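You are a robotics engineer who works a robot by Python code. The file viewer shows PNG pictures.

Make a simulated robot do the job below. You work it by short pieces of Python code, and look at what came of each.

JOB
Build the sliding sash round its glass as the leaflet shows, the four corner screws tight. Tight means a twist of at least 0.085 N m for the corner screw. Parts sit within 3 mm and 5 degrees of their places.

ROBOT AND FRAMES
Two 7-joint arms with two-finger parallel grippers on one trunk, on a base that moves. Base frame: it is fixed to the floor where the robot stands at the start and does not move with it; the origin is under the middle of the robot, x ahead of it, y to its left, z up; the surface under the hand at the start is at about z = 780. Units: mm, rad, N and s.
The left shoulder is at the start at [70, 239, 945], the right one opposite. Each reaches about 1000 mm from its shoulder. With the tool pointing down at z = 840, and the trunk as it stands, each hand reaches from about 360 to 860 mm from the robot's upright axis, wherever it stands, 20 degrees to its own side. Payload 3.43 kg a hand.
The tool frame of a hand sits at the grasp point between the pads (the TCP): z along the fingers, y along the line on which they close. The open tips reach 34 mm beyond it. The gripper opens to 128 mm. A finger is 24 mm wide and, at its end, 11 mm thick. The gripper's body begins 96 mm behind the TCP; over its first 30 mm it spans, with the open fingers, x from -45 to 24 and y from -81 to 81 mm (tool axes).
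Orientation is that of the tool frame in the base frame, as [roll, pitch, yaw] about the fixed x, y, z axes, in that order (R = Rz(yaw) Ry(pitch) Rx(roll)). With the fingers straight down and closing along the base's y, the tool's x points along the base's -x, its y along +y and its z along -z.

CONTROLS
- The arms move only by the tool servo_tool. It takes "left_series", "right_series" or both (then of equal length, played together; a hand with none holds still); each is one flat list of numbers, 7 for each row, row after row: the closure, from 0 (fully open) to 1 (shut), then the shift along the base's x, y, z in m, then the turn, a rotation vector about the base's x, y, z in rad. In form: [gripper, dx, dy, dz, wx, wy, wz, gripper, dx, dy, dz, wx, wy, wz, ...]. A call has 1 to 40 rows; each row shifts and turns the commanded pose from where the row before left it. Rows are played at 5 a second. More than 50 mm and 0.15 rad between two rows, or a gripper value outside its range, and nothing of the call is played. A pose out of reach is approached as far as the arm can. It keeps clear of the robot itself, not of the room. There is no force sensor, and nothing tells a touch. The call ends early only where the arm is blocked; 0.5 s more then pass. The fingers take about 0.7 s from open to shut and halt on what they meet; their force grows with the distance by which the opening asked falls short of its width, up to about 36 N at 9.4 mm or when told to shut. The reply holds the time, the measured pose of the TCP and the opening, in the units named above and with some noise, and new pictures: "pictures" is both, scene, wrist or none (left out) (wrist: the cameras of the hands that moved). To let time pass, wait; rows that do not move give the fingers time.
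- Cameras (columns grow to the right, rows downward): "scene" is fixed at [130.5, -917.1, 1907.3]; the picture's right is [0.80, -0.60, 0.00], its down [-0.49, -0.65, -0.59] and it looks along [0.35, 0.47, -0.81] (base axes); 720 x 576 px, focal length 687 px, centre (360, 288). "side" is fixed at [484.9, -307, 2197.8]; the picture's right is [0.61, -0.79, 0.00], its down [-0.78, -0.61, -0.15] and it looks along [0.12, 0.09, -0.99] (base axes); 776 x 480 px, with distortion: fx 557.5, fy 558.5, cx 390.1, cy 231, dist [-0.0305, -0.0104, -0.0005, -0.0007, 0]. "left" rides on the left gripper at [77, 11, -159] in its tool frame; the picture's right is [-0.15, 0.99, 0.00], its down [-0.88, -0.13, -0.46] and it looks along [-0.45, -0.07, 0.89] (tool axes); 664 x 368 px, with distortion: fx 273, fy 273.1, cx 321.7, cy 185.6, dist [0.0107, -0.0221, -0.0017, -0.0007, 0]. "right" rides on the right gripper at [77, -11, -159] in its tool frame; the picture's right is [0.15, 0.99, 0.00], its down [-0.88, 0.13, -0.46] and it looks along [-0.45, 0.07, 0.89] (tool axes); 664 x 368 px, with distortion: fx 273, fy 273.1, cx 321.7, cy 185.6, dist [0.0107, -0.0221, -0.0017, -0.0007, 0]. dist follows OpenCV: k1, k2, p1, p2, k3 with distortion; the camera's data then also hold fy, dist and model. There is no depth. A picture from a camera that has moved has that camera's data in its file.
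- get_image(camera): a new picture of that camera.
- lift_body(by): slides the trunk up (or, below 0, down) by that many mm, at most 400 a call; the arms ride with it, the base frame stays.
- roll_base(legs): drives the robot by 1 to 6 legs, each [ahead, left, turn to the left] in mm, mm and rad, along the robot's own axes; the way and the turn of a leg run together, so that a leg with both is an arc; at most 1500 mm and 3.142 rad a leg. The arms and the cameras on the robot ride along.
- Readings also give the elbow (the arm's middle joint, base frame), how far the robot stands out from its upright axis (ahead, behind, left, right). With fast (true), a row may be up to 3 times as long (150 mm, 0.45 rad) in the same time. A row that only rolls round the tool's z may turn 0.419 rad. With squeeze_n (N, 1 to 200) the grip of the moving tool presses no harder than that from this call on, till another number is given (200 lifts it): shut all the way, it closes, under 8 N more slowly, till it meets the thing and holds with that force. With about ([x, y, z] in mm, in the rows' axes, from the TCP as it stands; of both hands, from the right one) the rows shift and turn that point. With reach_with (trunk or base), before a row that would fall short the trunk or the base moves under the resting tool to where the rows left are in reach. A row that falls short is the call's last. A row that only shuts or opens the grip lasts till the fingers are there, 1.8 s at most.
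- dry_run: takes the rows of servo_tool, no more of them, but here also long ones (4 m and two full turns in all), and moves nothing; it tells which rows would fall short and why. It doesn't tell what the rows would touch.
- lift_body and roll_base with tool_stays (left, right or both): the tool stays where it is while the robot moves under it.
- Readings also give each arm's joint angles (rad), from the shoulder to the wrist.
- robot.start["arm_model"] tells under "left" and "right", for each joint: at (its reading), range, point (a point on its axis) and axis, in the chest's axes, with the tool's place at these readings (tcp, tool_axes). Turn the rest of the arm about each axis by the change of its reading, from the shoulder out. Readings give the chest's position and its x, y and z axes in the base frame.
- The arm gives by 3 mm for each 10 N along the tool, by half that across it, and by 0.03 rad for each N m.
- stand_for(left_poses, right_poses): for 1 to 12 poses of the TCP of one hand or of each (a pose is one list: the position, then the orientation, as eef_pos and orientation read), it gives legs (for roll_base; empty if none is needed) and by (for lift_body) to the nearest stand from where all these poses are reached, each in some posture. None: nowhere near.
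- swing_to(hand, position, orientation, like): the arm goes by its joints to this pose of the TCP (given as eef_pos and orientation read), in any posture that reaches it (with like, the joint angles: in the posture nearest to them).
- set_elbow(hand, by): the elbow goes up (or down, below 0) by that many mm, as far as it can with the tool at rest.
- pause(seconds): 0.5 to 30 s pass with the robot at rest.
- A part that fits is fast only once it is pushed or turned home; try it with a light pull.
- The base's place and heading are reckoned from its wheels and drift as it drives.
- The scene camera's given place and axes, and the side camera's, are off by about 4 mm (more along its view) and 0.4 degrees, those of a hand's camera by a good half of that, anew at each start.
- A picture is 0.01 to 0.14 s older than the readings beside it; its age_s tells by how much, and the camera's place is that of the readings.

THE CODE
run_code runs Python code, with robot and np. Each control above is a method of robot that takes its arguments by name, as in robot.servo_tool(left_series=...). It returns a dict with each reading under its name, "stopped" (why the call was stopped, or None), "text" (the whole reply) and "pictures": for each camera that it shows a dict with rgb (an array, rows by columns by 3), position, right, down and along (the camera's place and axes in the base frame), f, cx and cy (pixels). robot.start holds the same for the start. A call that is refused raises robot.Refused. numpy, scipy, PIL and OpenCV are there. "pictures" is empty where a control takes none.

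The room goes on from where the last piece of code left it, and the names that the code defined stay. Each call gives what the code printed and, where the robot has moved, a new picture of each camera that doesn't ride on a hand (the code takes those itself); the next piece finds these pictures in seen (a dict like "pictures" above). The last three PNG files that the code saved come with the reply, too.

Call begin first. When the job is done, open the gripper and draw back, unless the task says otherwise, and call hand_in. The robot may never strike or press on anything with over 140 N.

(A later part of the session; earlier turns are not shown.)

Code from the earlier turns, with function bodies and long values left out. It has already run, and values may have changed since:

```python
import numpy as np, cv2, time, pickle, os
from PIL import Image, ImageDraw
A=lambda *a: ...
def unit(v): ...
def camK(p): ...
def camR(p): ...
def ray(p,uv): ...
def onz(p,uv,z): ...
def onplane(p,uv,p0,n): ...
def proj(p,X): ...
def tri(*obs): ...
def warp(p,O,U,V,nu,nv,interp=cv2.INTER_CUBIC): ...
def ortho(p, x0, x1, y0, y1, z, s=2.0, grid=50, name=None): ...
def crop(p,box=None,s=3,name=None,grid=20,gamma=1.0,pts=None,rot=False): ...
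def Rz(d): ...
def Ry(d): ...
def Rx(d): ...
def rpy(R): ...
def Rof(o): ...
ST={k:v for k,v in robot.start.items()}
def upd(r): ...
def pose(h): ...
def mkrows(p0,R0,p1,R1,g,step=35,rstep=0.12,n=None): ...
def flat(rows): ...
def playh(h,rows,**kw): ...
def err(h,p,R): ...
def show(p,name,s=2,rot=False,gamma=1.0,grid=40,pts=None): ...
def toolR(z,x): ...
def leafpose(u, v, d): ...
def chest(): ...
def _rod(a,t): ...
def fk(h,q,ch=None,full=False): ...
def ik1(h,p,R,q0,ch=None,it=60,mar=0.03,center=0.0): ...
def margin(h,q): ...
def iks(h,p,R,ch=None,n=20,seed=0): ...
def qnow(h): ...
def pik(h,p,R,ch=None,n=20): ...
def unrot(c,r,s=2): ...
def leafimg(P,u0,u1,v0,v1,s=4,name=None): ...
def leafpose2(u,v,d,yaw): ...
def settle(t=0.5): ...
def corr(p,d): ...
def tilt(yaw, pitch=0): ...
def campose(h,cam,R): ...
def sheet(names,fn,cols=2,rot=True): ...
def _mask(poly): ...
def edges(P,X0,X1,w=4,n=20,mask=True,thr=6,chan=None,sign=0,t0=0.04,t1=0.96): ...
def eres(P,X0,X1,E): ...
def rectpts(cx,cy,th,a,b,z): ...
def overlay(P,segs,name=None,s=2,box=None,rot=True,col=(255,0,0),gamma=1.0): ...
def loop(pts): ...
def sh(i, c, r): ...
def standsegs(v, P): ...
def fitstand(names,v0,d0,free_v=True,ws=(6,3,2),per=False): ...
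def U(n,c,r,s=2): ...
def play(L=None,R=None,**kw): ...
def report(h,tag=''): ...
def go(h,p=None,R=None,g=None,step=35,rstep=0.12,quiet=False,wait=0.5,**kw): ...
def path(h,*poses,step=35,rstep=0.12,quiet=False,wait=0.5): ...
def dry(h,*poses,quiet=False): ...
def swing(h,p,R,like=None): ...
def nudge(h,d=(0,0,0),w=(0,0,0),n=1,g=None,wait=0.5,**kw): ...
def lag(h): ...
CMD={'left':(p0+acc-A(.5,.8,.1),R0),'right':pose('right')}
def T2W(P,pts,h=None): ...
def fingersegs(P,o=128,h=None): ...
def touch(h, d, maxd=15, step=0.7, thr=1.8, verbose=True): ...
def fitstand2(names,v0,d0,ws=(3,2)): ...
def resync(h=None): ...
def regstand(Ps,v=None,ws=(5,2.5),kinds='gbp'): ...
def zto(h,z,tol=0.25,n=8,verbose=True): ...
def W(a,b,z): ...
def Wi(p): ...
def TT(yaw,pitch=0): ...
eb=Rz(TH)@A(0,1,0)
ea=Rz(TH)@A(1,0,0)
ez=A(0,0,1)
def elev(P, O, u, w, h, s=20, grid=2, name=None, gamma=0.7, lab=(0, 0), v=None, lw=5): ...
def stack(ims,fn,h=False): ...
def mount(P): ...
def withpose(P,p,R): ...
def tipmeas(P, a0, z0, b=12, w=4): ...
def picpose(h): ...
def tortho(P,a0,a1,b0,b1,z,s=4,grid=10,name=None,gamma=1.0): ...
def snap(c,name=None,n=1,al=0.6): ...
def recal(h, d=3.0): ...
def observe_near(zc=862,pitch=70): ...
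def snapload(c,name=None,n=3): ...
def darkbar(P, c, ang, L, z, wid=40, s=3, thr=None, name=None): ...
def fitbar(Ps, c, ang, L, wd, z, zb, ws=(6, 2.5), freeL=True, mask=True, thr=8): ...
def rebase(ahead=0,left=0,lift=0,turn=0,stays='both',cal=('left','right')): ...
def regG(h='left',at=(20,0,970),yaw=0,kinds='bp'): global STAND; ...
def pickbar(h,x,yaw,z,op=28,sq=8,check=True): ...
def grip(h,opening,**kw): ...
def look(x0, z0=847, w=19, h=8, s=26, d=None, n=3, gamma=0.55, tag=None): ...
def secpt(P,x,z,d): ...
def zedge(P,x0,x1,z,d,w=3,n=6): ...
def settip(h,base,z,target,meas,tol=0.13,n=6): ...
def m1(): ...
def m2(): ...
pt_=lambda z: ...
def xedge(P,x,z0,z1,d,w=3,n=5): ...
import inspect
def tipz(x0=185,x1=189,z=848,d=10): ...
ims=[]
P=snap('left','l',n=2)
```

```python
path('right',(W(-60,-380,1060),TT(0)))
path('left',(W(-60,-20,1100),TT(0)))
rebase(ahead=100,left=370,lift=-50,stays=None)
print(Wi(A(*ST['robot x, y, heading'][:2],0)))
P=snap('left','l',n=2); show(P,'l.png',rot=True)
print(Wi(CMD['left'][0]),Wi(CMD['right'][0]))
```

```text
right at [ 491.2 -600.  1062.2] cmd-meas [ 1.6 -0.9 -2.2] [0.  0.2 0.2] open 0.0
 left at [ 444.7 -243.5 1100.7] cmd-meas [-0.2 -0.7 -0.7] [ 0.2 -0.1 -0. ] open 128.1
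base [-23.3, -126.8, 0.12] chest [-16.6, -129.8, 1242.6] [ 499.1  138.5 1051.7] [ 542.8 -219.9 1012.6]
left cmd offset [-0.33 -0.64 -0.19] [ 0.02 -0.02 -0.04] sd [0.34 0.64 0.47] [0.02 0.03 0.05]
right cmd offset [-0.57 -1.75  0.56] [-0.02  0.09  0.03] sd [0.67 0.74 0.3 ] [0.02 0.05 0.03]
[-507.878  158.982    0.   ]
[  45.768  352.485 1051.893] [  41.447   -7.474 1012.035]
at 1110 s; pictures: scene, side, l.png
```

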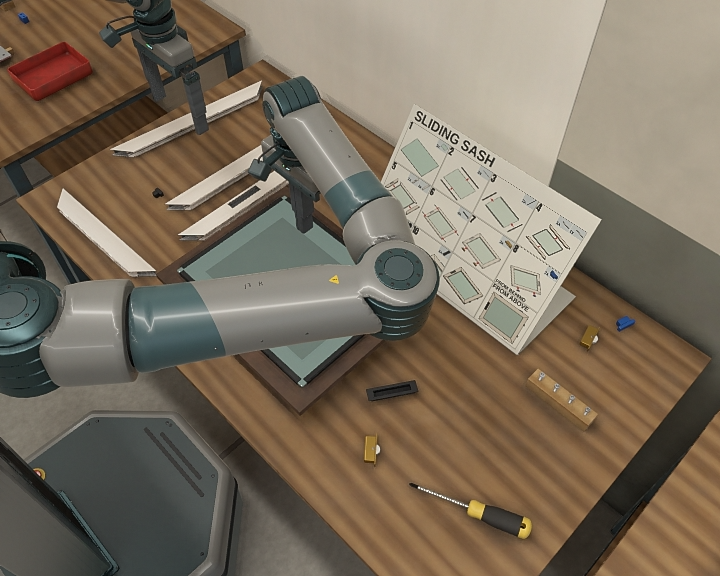

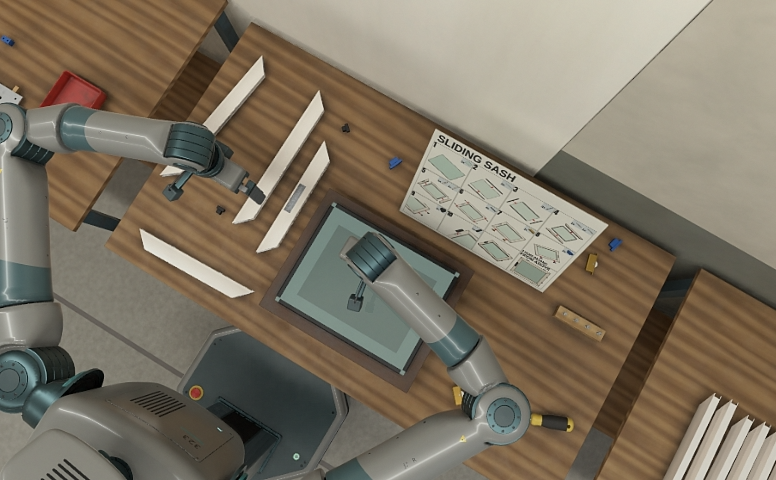

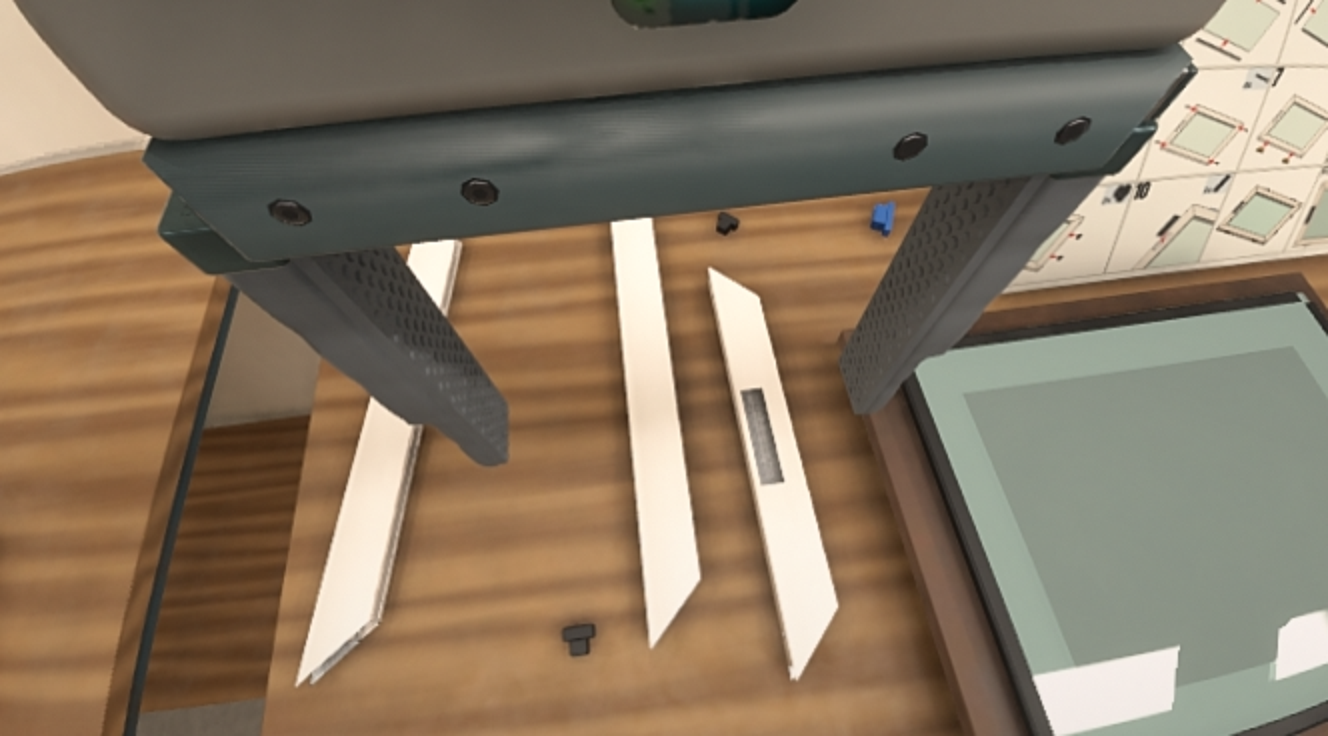

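```python
print([Wi(A(x,y,800)).round(0) for x,y in [(400,397),(820,395),(419,162),(835,205),(400,66),(735,107),(317,0),(262,340)]])
R=TT(-98,50); p,_=campose('left',W(200,820,930),R); print(Wi(p))
print(dry('left',(W(120,520,1060),TT(-60,10)),(p+ez*60,R),(p,R)))
```

```text
[array([-18., 621., 800.]), array([398., 563., 800.]), array([-31., 386., 800.]), array([387., 373., 800.]), array([-63., 293., 800.]), array([275., 289., 800.]), array([-154.,  239.,  800.]), array([-163.,  583.,  800.])]
[165.267 651.902 886.782]
7 rows: left hand would fall short: row 6, 7 (row 6: the arm is stretched; short by 5.0 mm and 0.017 rad; the last pose is in reach with the trunk moved by -100.0 mm; with reach_with the robot looks for a place from which the rows are in reach)
False
at 1110 s; pictures: scene, side
```

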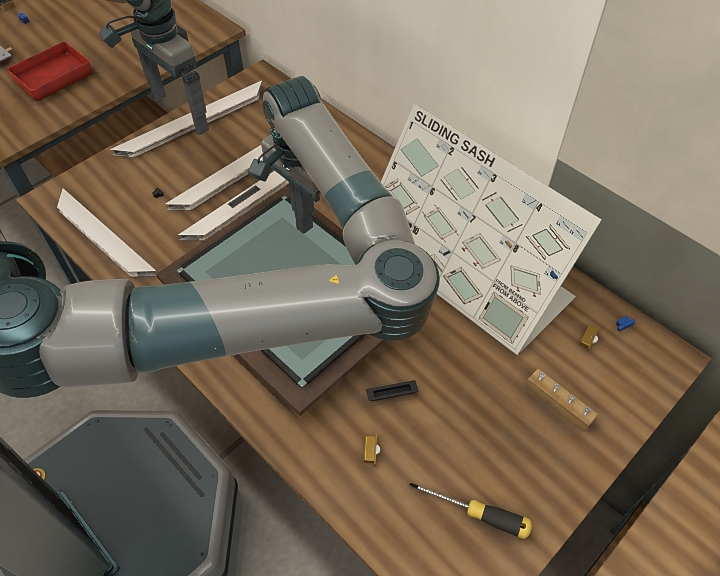

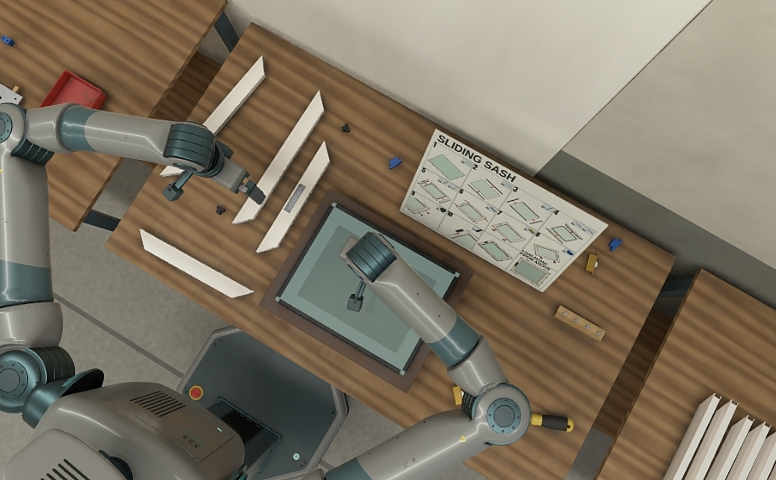

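```python
R=TT(-80,50); p,_=campose('left',W(120,810,930),R); print(Wi(p))
if dry('left',(W(100,520,1040),TT(-50,10)),(p+ez*60,R),(p,R)):
    path('left',(W(100,520,1040),TT(-50,10)),(p+ez*60,R),(p,R))
    PA=snap('left','railA',n=3); show(PA,'l.png',rot=True,gamma=1.3)
    p2,_=campose('left',W(120,580,930),R)
    path('left',(p2,R))
    PB=snap('left','railB',n=3); show(PB,'r.png',rot=True,gamma=1.3)
```

```text
[138.912 639.397 886.782]
7 rows: every row is in reach
 left at [555.3 437.  885. ] cmd-meas [-2.  -1.1  1.8] [-0.1 -0.2  0.2] open 128.1
 left at [582.1 208.1 886.4] cmd-meas [ 2.  -0.1  0.4] [0.  0.  0.2] open 128.1
at 1118 s; pictures: scene, side, l.png, r.png
```

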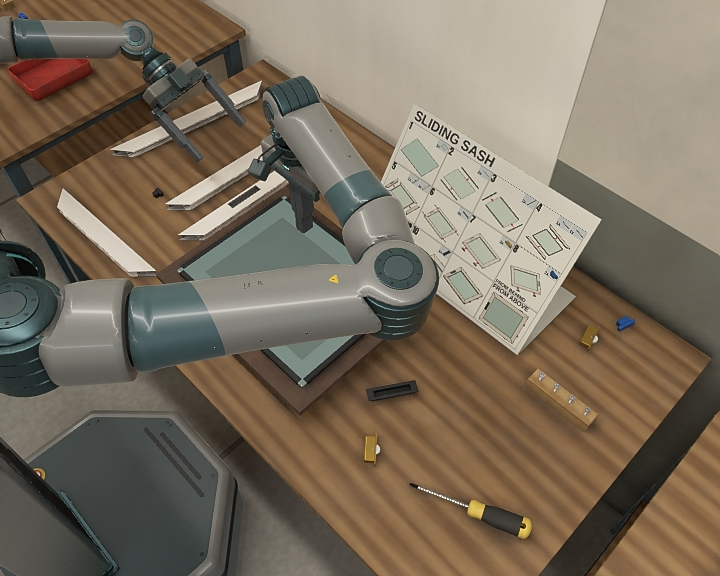

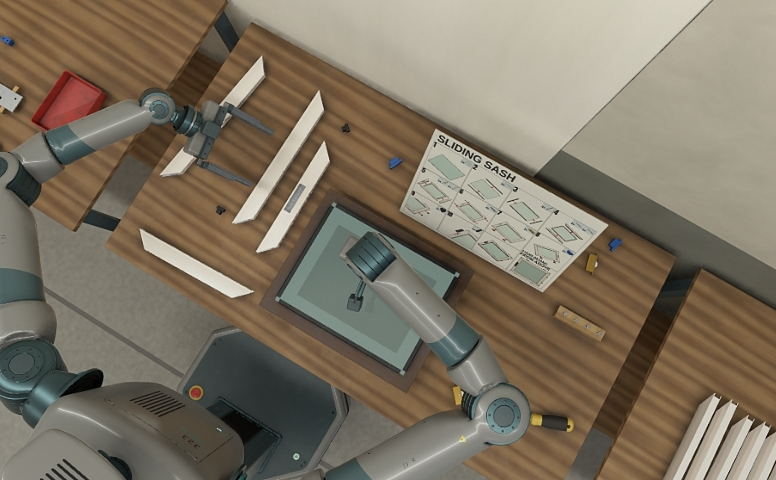

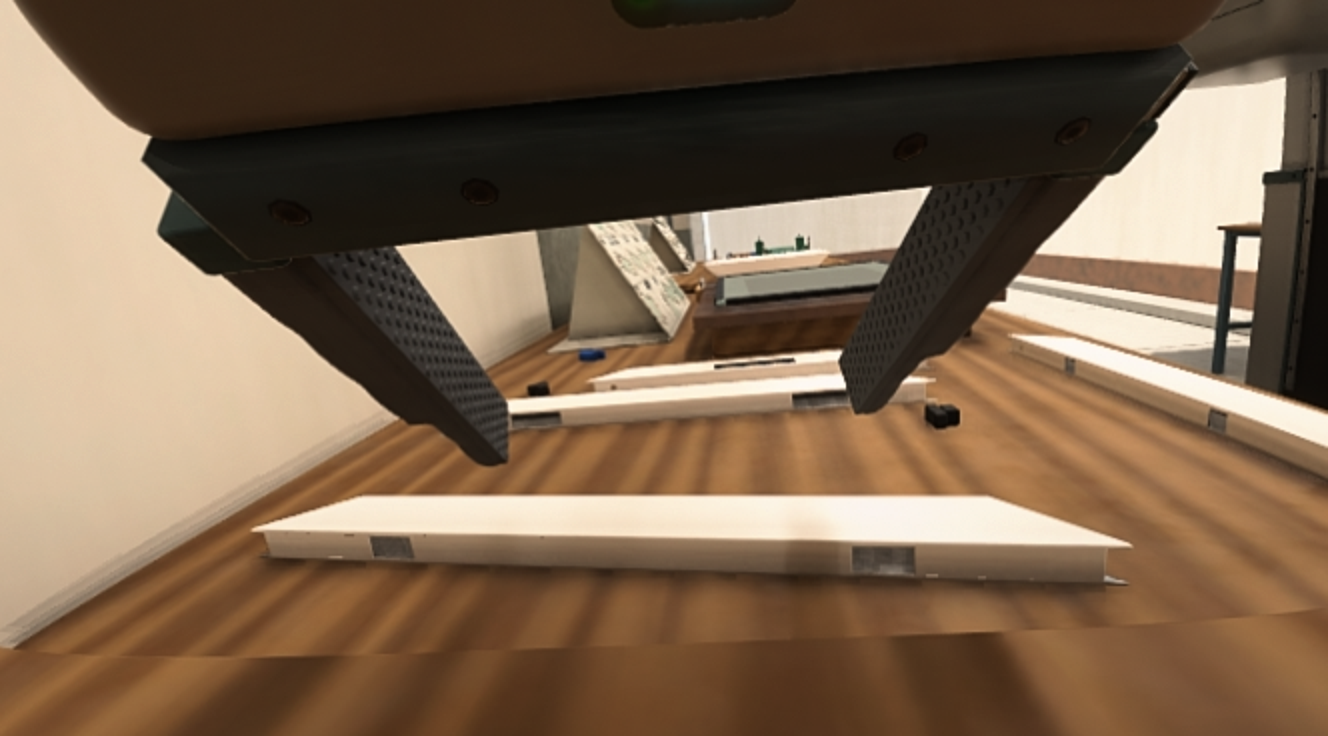

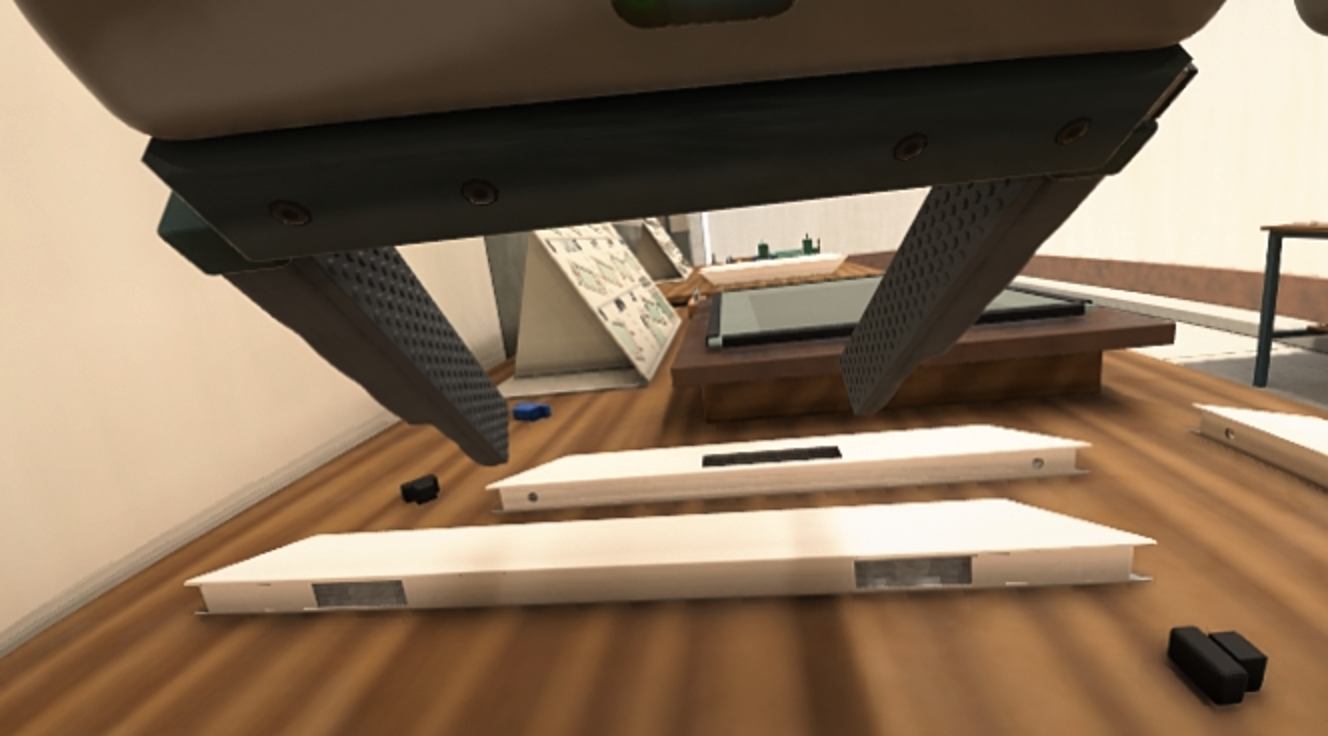

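```python
R=TT(30,62); p,_=campose('left',W(-135,300,858),R); print(Wi(p))
ps=[(CMD['left'][0]+ez*110,TT(-60,40)),(p+ez*130,R),(p,R)]
if dry('left',*ps):
    path('left',*ps)
    PC=snap('left','endB',n=3); show(PC,'l.png',rot=True,gamma=1.3)
```

```text
[ 23.386 378.743 851.341]
8 rows: every row is in reach
 left at [472.4 160.  850.2] cmd-meas [1.3 2.2 1.1] [-0.1 -0.3 -0. ] open 128.1
at 1125 s; pictures: scene, side, l.png
```

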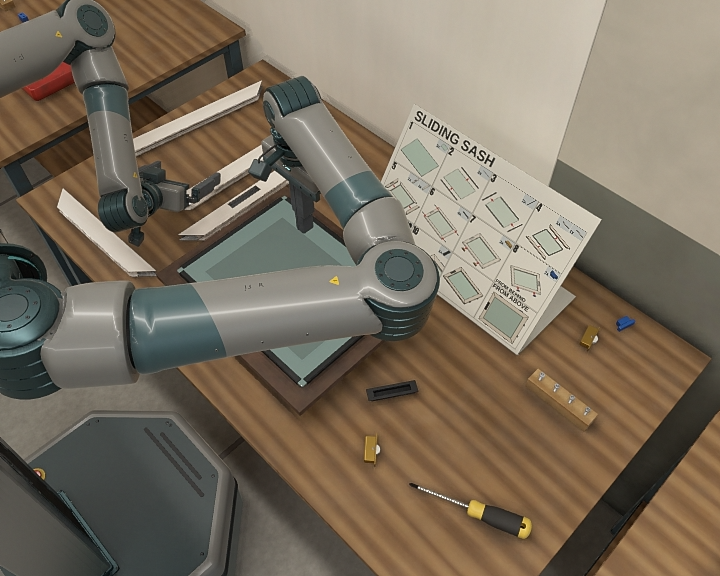

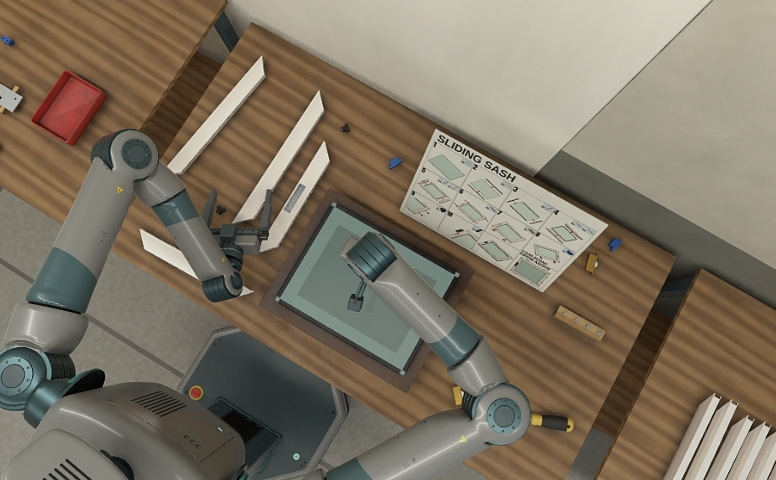

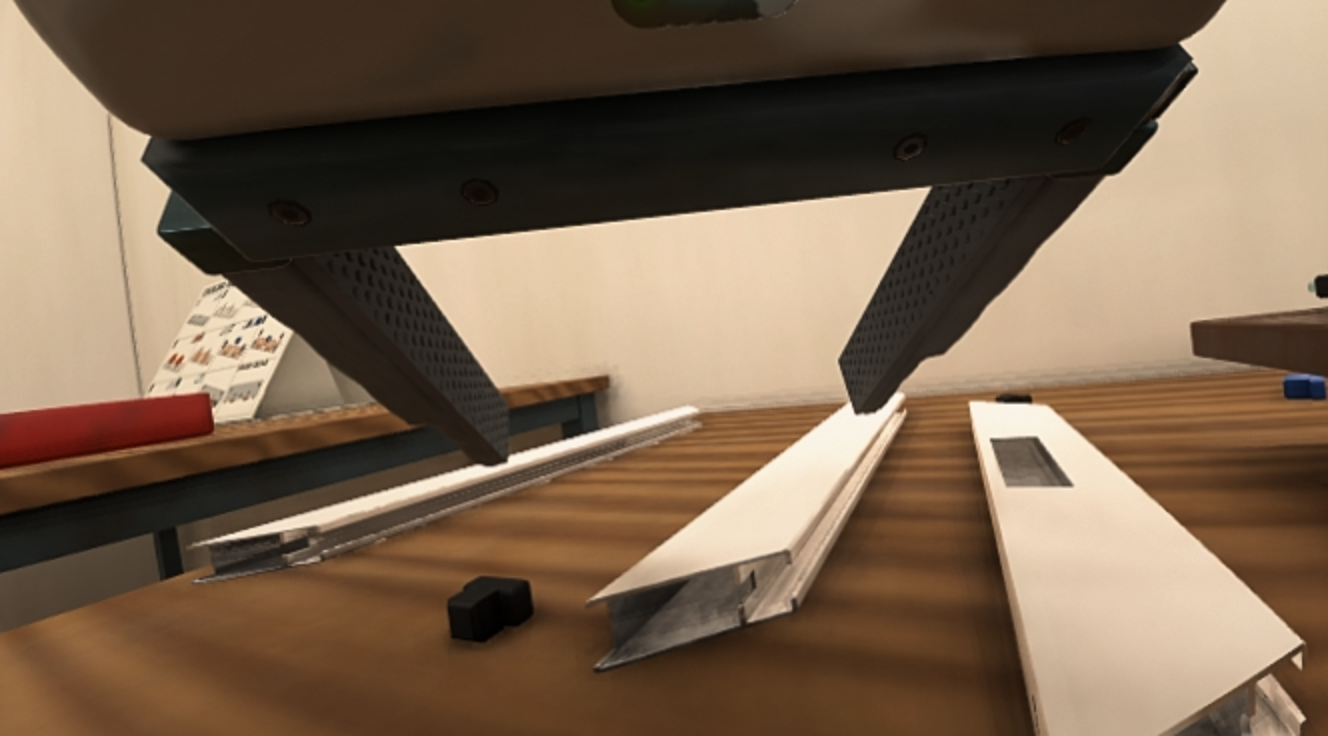

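```python
h_,w_=PC['rgb'].shape[:2]
im=Image.fromarray(PC['rgb'][::-1,::-1]).crop((280,255,420,345)).resize((1120,720),Image.BICUBIC); im.save('a.png')
im=Image.fromarray(PC['rgb'][::-1,::-1]).crop((80,245,200,300)).resize((1080,495),Image.BICUBIC); im.save('b.png')
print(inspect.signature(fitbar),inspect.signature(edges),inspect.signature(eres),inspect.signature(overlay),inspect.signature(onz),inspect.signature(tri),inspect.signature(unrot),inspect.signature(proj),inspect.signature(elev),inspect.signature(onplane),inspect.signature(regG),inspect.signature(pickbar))
```

```text
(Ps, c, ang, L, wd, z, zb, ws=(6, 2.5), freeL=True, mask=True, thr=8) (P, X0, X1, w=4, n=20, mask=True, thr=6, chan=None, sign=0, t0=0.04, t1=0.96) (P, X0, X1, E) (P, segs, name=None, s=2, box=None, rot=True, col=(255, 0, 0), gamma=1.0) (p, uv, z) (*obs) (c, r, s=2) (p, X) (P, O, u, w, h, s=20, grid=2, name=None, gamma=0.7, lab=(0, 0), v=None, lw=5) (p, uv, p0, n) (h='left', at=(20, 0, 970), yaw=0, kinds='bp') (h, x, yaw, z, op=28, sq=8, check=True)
at 1125 s; pictures: a.png, b.png
```

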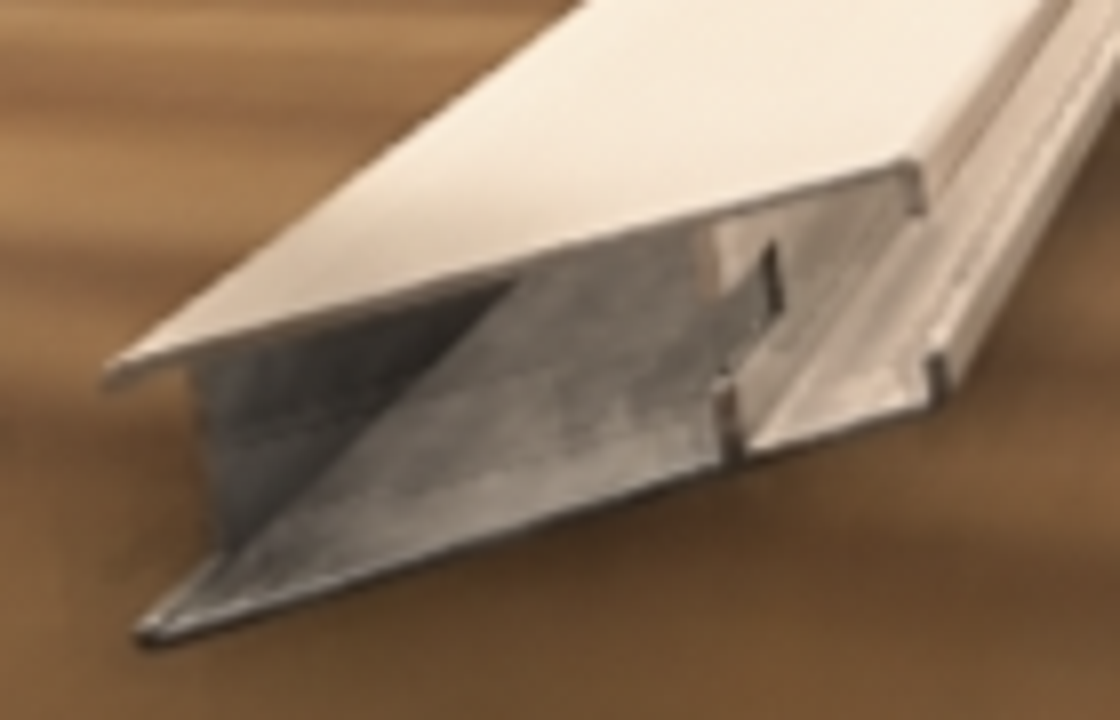

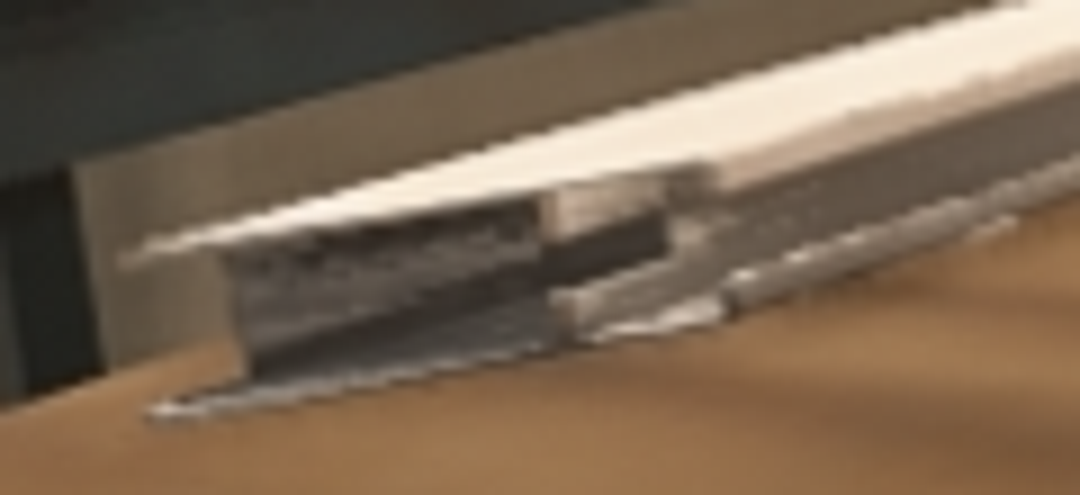

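```python
path('left',(CMD['left'][0]+ez*120,None),(W(60,400,1000),TT(0)))
T1=snap('left','T1',n=2)
path('left',(W(170,420,1000),TT(-90)))
T2=snap('left','T2',n=2)
show(T2,'l.png',rot=True)
I=tortho(T2,-80,420,260,660,798,s=2,grid=20); I.save('a.png')
I=tortho(T1,-80,420,260,660,798,s=2,grid=20); I.save('b.png')
```

```text
left at [ 506.7  188.5 1000. ] cmd-meas [ 0.5 -0.4  0. ] [0. 0. 0.] open 128.1
 left at [613.4 222.8 998.1] cmd-meas [ 0.1 -0.1  1.9] [-0.1  0.   0.2] open 128.1
at 1132 s; pictures: scene, side, l.png, a.png, b.png
```

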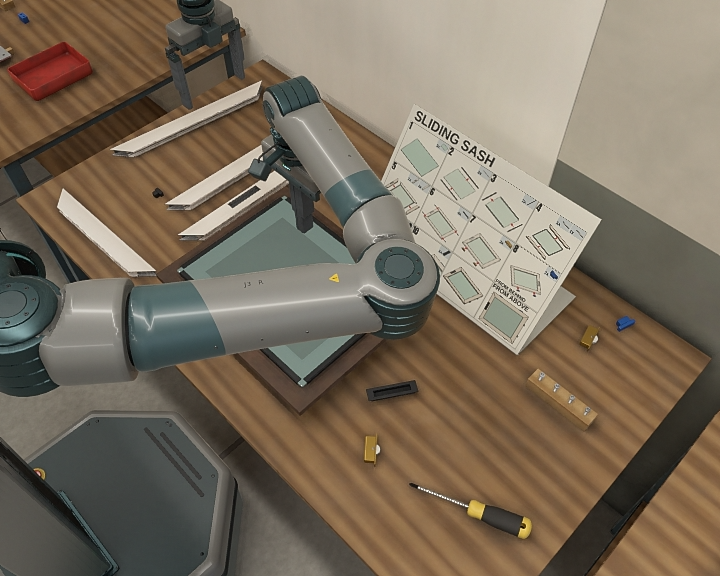

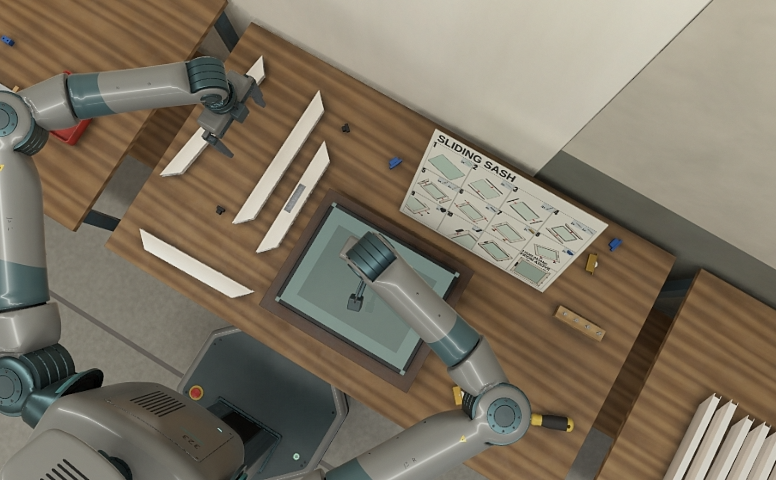

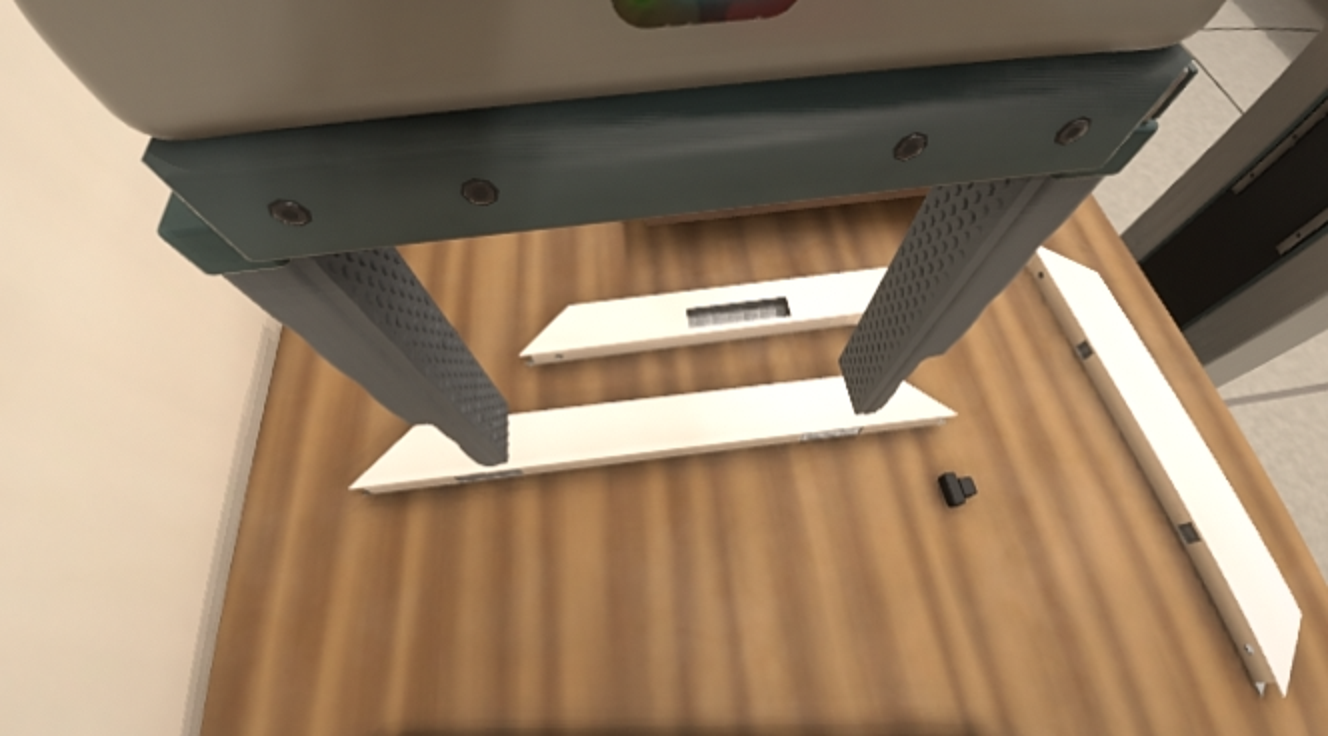

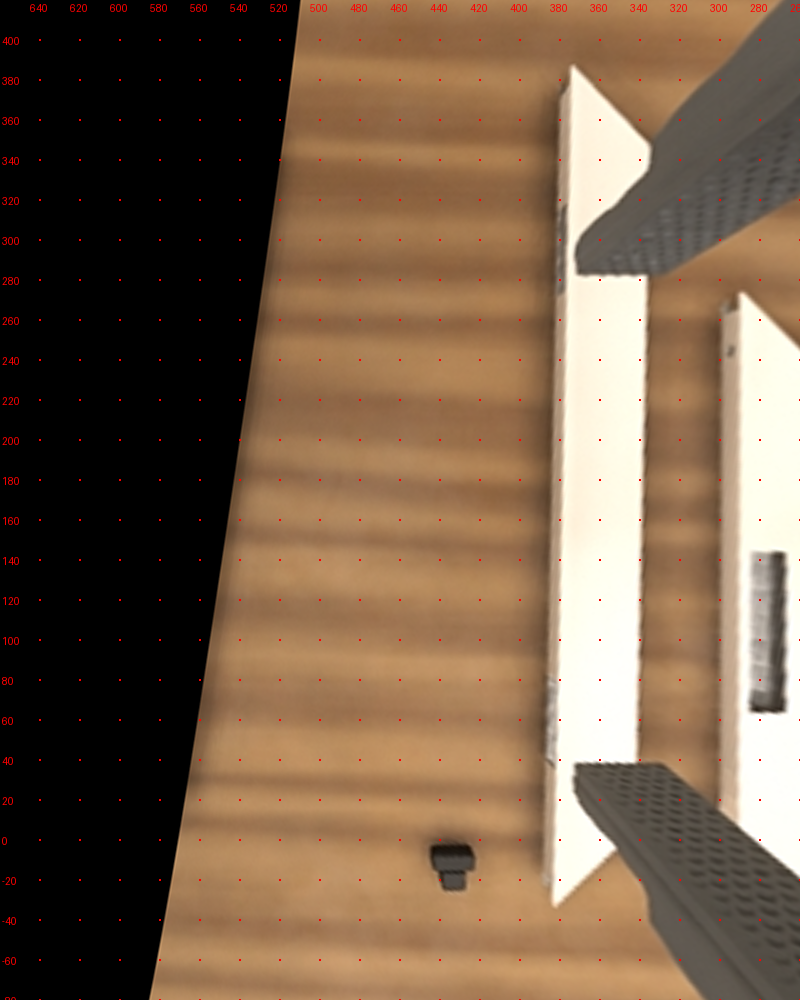

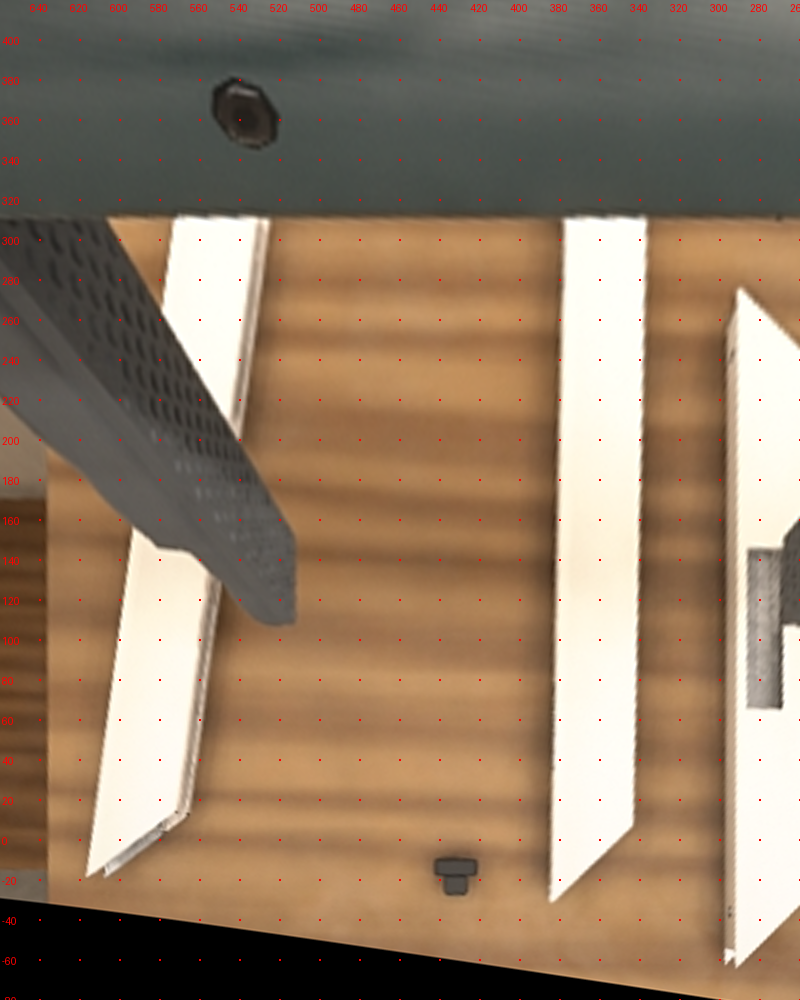

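```python
from scipy.optimize import least_squares
from scipy.ndimage import map_coordinates, gaussian_filter
def gray(P):
    if '_g' not in P: P['_g']=gaussian_filter(P['rgb'].astype(float).mean(2),0.5)
    return P['_g']
def prj(P,X):
    return np.array(proj(P,np.atleast_2d(X))).reshape(-1,2)
def fedge(P,X0,X1,inside,w=4,n=16,sign=1,thr=12,t0=.06,t1=.94,lo=None):
    # sign=+1: the 'inside' side is brighter. returns t, pixel
    g=gray(P); ts=np.linspace(t0,t1,n); X=X0[None]+ts[:,None]*(X1-X0)[None]
    u=prj(P,X); d=prj(P,X+0.5*unit(X1-X0))-u; d/=np.linalg.norm(d,axis=1)[:,None]
    nn=np.c_[-d[:,1],d[:,0]]; ins=prj(P,X+0.5*unit(inside))-u; nn*=np.sign((nn*ins).sum(1))[:,None]
    s=np.arange(-w,w+.01,.2); out=[]
    for t,ui,ni,di in zip(ts,u,nn,d):
        if not(3<ui[0]<g.shape[1]-4 and 3<ui[1]<g.shape[0]-4): continue
        pr=np.mean([map_coordinates(g,(ui+k*di+s[:,None]*ni).T[::-1],order=1,mode='nearest') for k in(-1,0,1)],0)
        gr=np.gradient(pr,.2)*sign; gr=np.convolve(gr,np.ones(5)/5,'same'); i=int(np.argmax(gr))
        if gr[i]<thr or i<3 or i>len(s)-4: continue
        if lo is not None and pr[min(i+8,len(s)-1)]<lo: continue
        j0,j1=max(i-6,0),min(i+7,len(s)); ww=np.clip(gr[j0:j1]-.5*gr[i],0,None)
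        out.append((t,*(ui+ni*(ww@s[j0:j1]/ww.sum())),*ni))
    return np.array(out).reshape(-1,5)
def fitm(Ps,segf,x0,ws=(8,4,2.5),prior=None,verbose=True,**kw):
    # segf(x,P)-> list of (X0,X1,inside,sign,n)
    x=np.array(x0,float)
    for w in ws:
        E=[[fedge(P,s[0],s[1],s[2],w=w,sign=s[3],n=s[4],**kw) for s in segf(x,P)] for P in Ps]
        def res(x):
            r=[]
            for P,Es in zip(Ps,E):
                for s,e in zip(segf(x,P),Es):
                    if len(e): r.append(((prj(P,s[0][None]+e[:,:1]*(s[1]-s[0])[None])-e[:,1:3])*e[:,3:5]).sum(1))
            if prior is not None: r.append((x-np.array(x0))/np.array(prior)*0.3)
            return np.concatenate(r)
        o=least_squares(res,x,loss='soft_l1',f_scale=0.3); x=o.x
    if verbose: print('fit',x.round(2),'rms',np.round(np.median(np.abs(o.fun))*1.48,2),'n',[[len(e) for e in Es] for Es in E])
    return x
def barpts(a,b,ang,L,z,wd=40):
    # (a,b): middle of the OUTER edge; ang: direction (deg, table frame) from the outer edge to the groove
    n=np.cos(np.radians(ang))*ea+np.sin(np.radians(ang))*eb; t=np.cross(ez,n); c=W(a,b,z)
    return [c+t*L/2,c-t*L/2,c+n*wd-t*(L/2-wd),c+n*wd+t*(L/2-wd)],n,t
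def barsegs(a,b,ang,L,z,wd=40):
    q,n,t=barpts(a,b,ang,L,z,wd)
    return [(q[0],q[1],n,1,24),(q[1],q[2],t-n,1,8),(q[2],q[3],-n,1,24),(q[3],q[0],-t-n,1,8)]
def drawsegs(P,segs,name,s=2,rot=True,gamma=1.0):
    I=Image.fromarray((255*(P['rgb']/255.)**gamma).astype(np.uint8)).resize((P['rgb'].shape[1]*s,P['rgb'].shape[0]*s),Image.BICUBIC); D=ImageDraw.Draw(I)
    for sg in segs:
        u=(prj(P,sg[0][None]+np.linspace(0,1,30)[:,None]*(sg[1]-sg[0])[None])+.5)*s
        for p in u: D.rectangle([p[0]-.6,p[1]-.6,p[0]+.6,p[1]+.6],fill=(255,0,0))
    if rot: I=I.rotate(180)
    if name: I.save(name)
    return I
print(prj(T1,[W(0,380,798),W(100,380,798)]))
x=fitm([T1,T2,PB,PC],lambda x,P:barsegs(x[0],x[1],x[2],x[3],x[4],x[5]),[177,379,-91.4,420,798,40],ws=(5,3,2),lo=170)
drawsegs(PC,barsegs(*x),'a.png'); drawsegs(PB,barsegs(*x),'b.png'); xB=x
```

```text
[[298.987  65.88 ]
 [312.433 144.173]]
fit [179.1  381.11 -91.2  422.08 798.59  40.75] rms 0.61 n [[20, 8, 22, 0], [16, 4, 19, 7], [20, 8, 24, 8], [21, 8, 24, 1]]
at 1132 s; pictures: a.png, b.png
```

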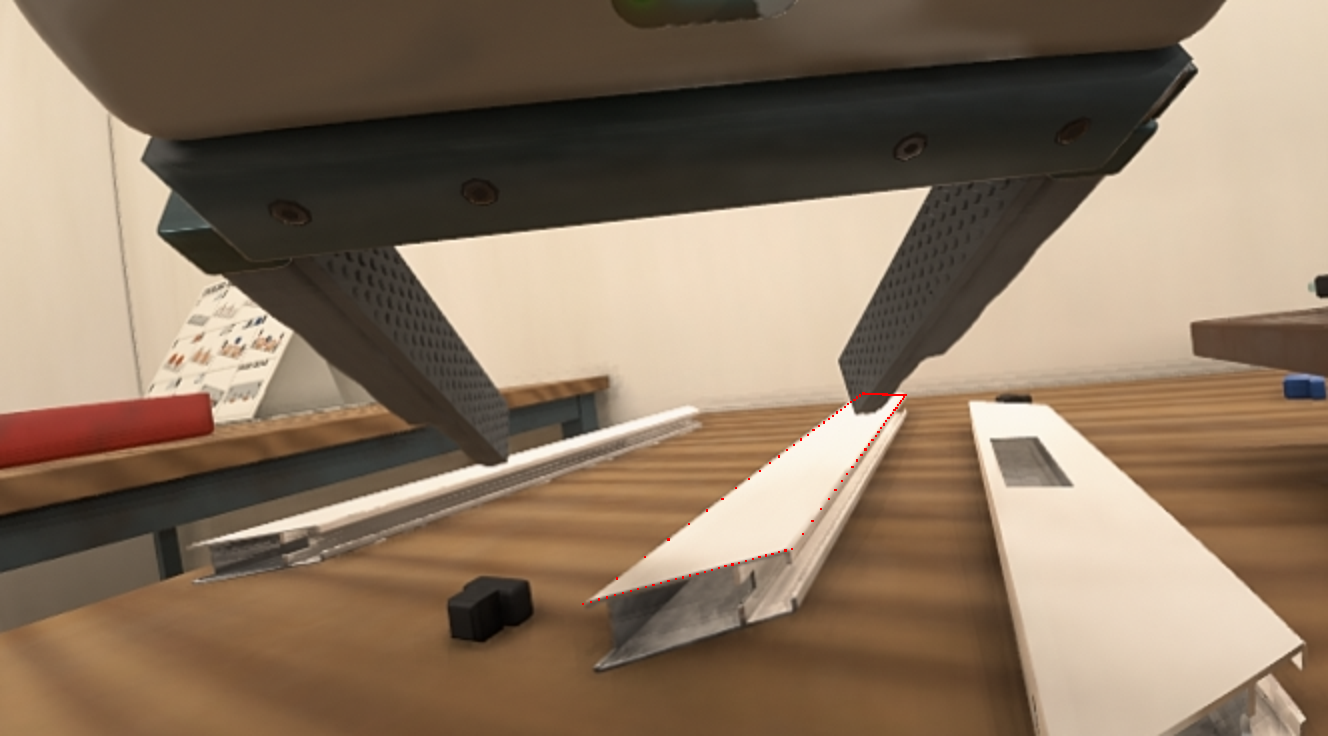

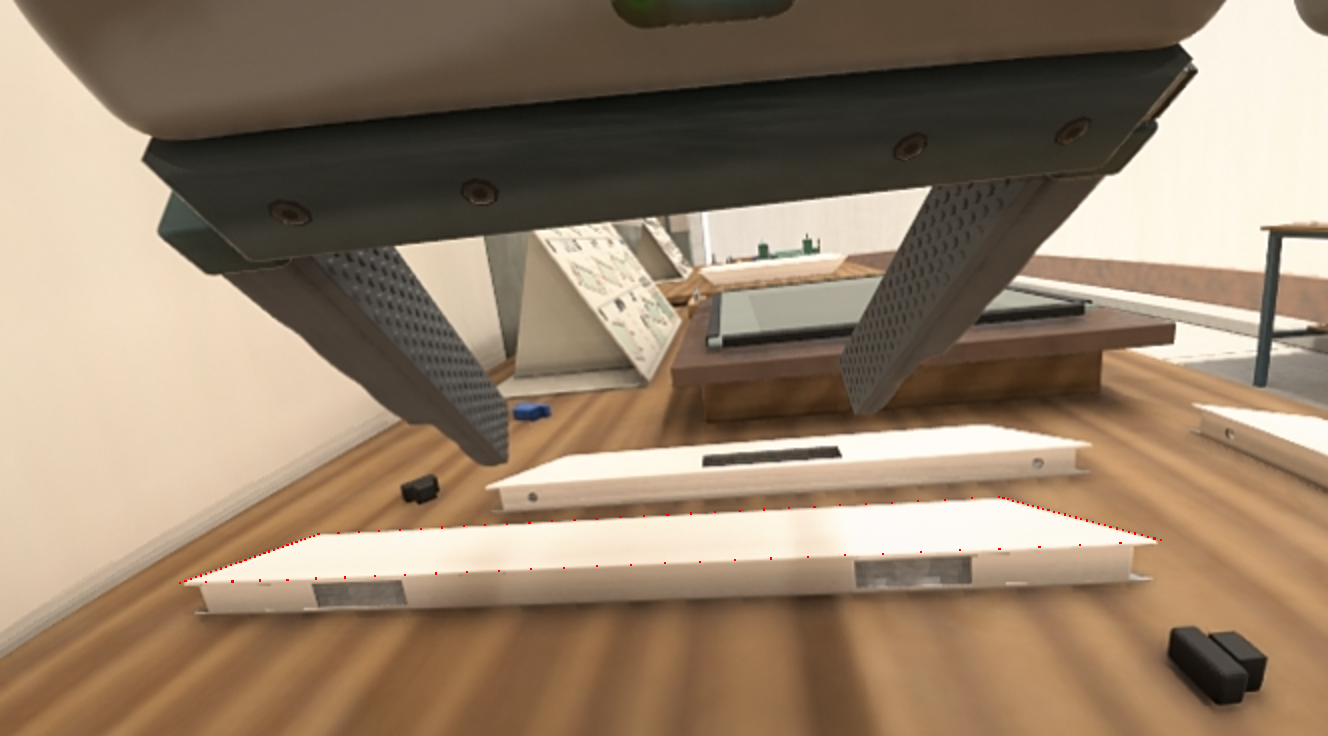

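```python
q,n,t=barpts(xB[0],xB[1]-0.35,xB[2],420,798.3)
print([Wi(k).round(1) for k in q])
k0,k1=(q[1],q[2]) if Wi(q[1])[0]<Wi(q[0])[0] else (q[0],q[3])
u=unit(k1-k0)
I=elev(PC,(k0+k1)/2-ez*9,u,34,13,15,grid=2,lab=(28.3,9),gamma=0.9); Image.fromarray(np.array(I)).save('a.png')
c=(q[0]+q[1])/2-ez*9+n*4
I1=elev(PB,c-t*110 if t@ea<0 else c+t*110,-ea,110,13,5,grid=10,lab=(-110,9),gamma=1.5)
I2=elev(PB,c+t*110 if t@ea<0 else c-t*110,-ea,110,13,5,grid=10,lab=(110,9),gamma=1.5)
stack([I1,I2],'b.png')
```

```text
[array([389.1, 376.4, 798.3]), array([-30.9, 385.2, 798.3]), array([  8.3, 344.3, 798.3]), array([348.2, 337.2, 798.3])]
at 1132 s; pictures: a.png, b.png
```

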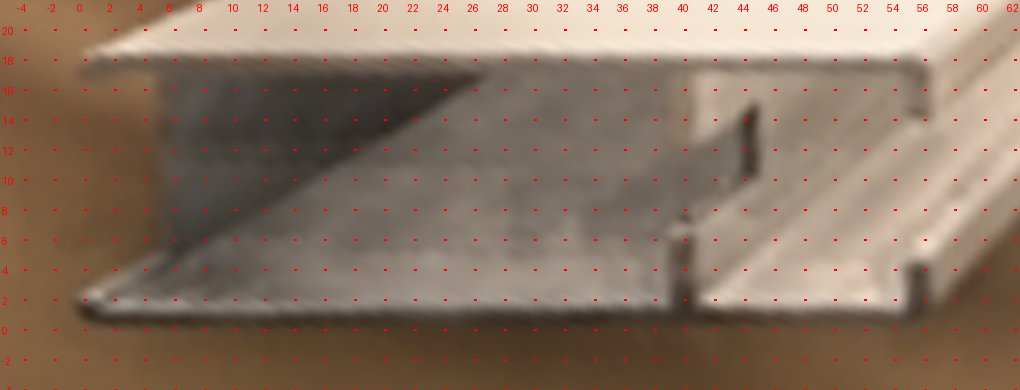

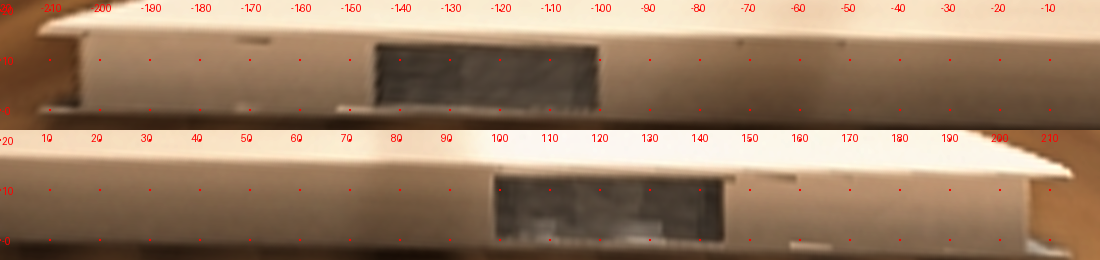

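```python
path('left',(W(185,600,990),TT(-98)))
T3=snap('left','T3',n=2)
path('left',(W(200,570,950),TT(-8)))
T4=snap('left','T4',n=2)
xA=fitm([T3,T4],lambda x,P:barsegs(x[0],x[1],x[2],x[3],798.3,x[4]),[191,588,-98,421.5,40.7],ws=(6,3,2),lo=170)
for P in (T3,T4): fitm([P],lambda x,P:barsegs(x[0],x[1],x[2],xA[3],798.3,xA[4]),xA[:3],ws=(3,2),lo=170,prior=[5,5,2])
drawsegs(T3,barsegs(*xA[:4],798.3,xA[4]),'a.png'); drawsegs(T4,barsegs(*xA[:4],798.3,xA[4]),'b.png')
```

```text
left at [604.2 403.8 989.3] cmd-meas [ 0.  -0.7  0.7] [ 0.2 -0.1  0.3] open 128.1
 left at [622.8 374.1 947.9] cmd-meas [0.3 1.3 2.1] [ 0.1 -0.2  0. ] open 128.1
fit [188.33 587.84 -97.66 422.24  38.77] rms 0.67 n [[23, 8, 18, 7], [14, 0, 20, 8]]
fit [187.73 587.2  -97.84] rms 0.41 n [[23, 8, 20, 8]]
fit [189.28 588.71 -97.63] rms 0.6 n [[17, 0, 20, 8]]
at 1139 s; pictures: scene, side, a.png, b.png
```

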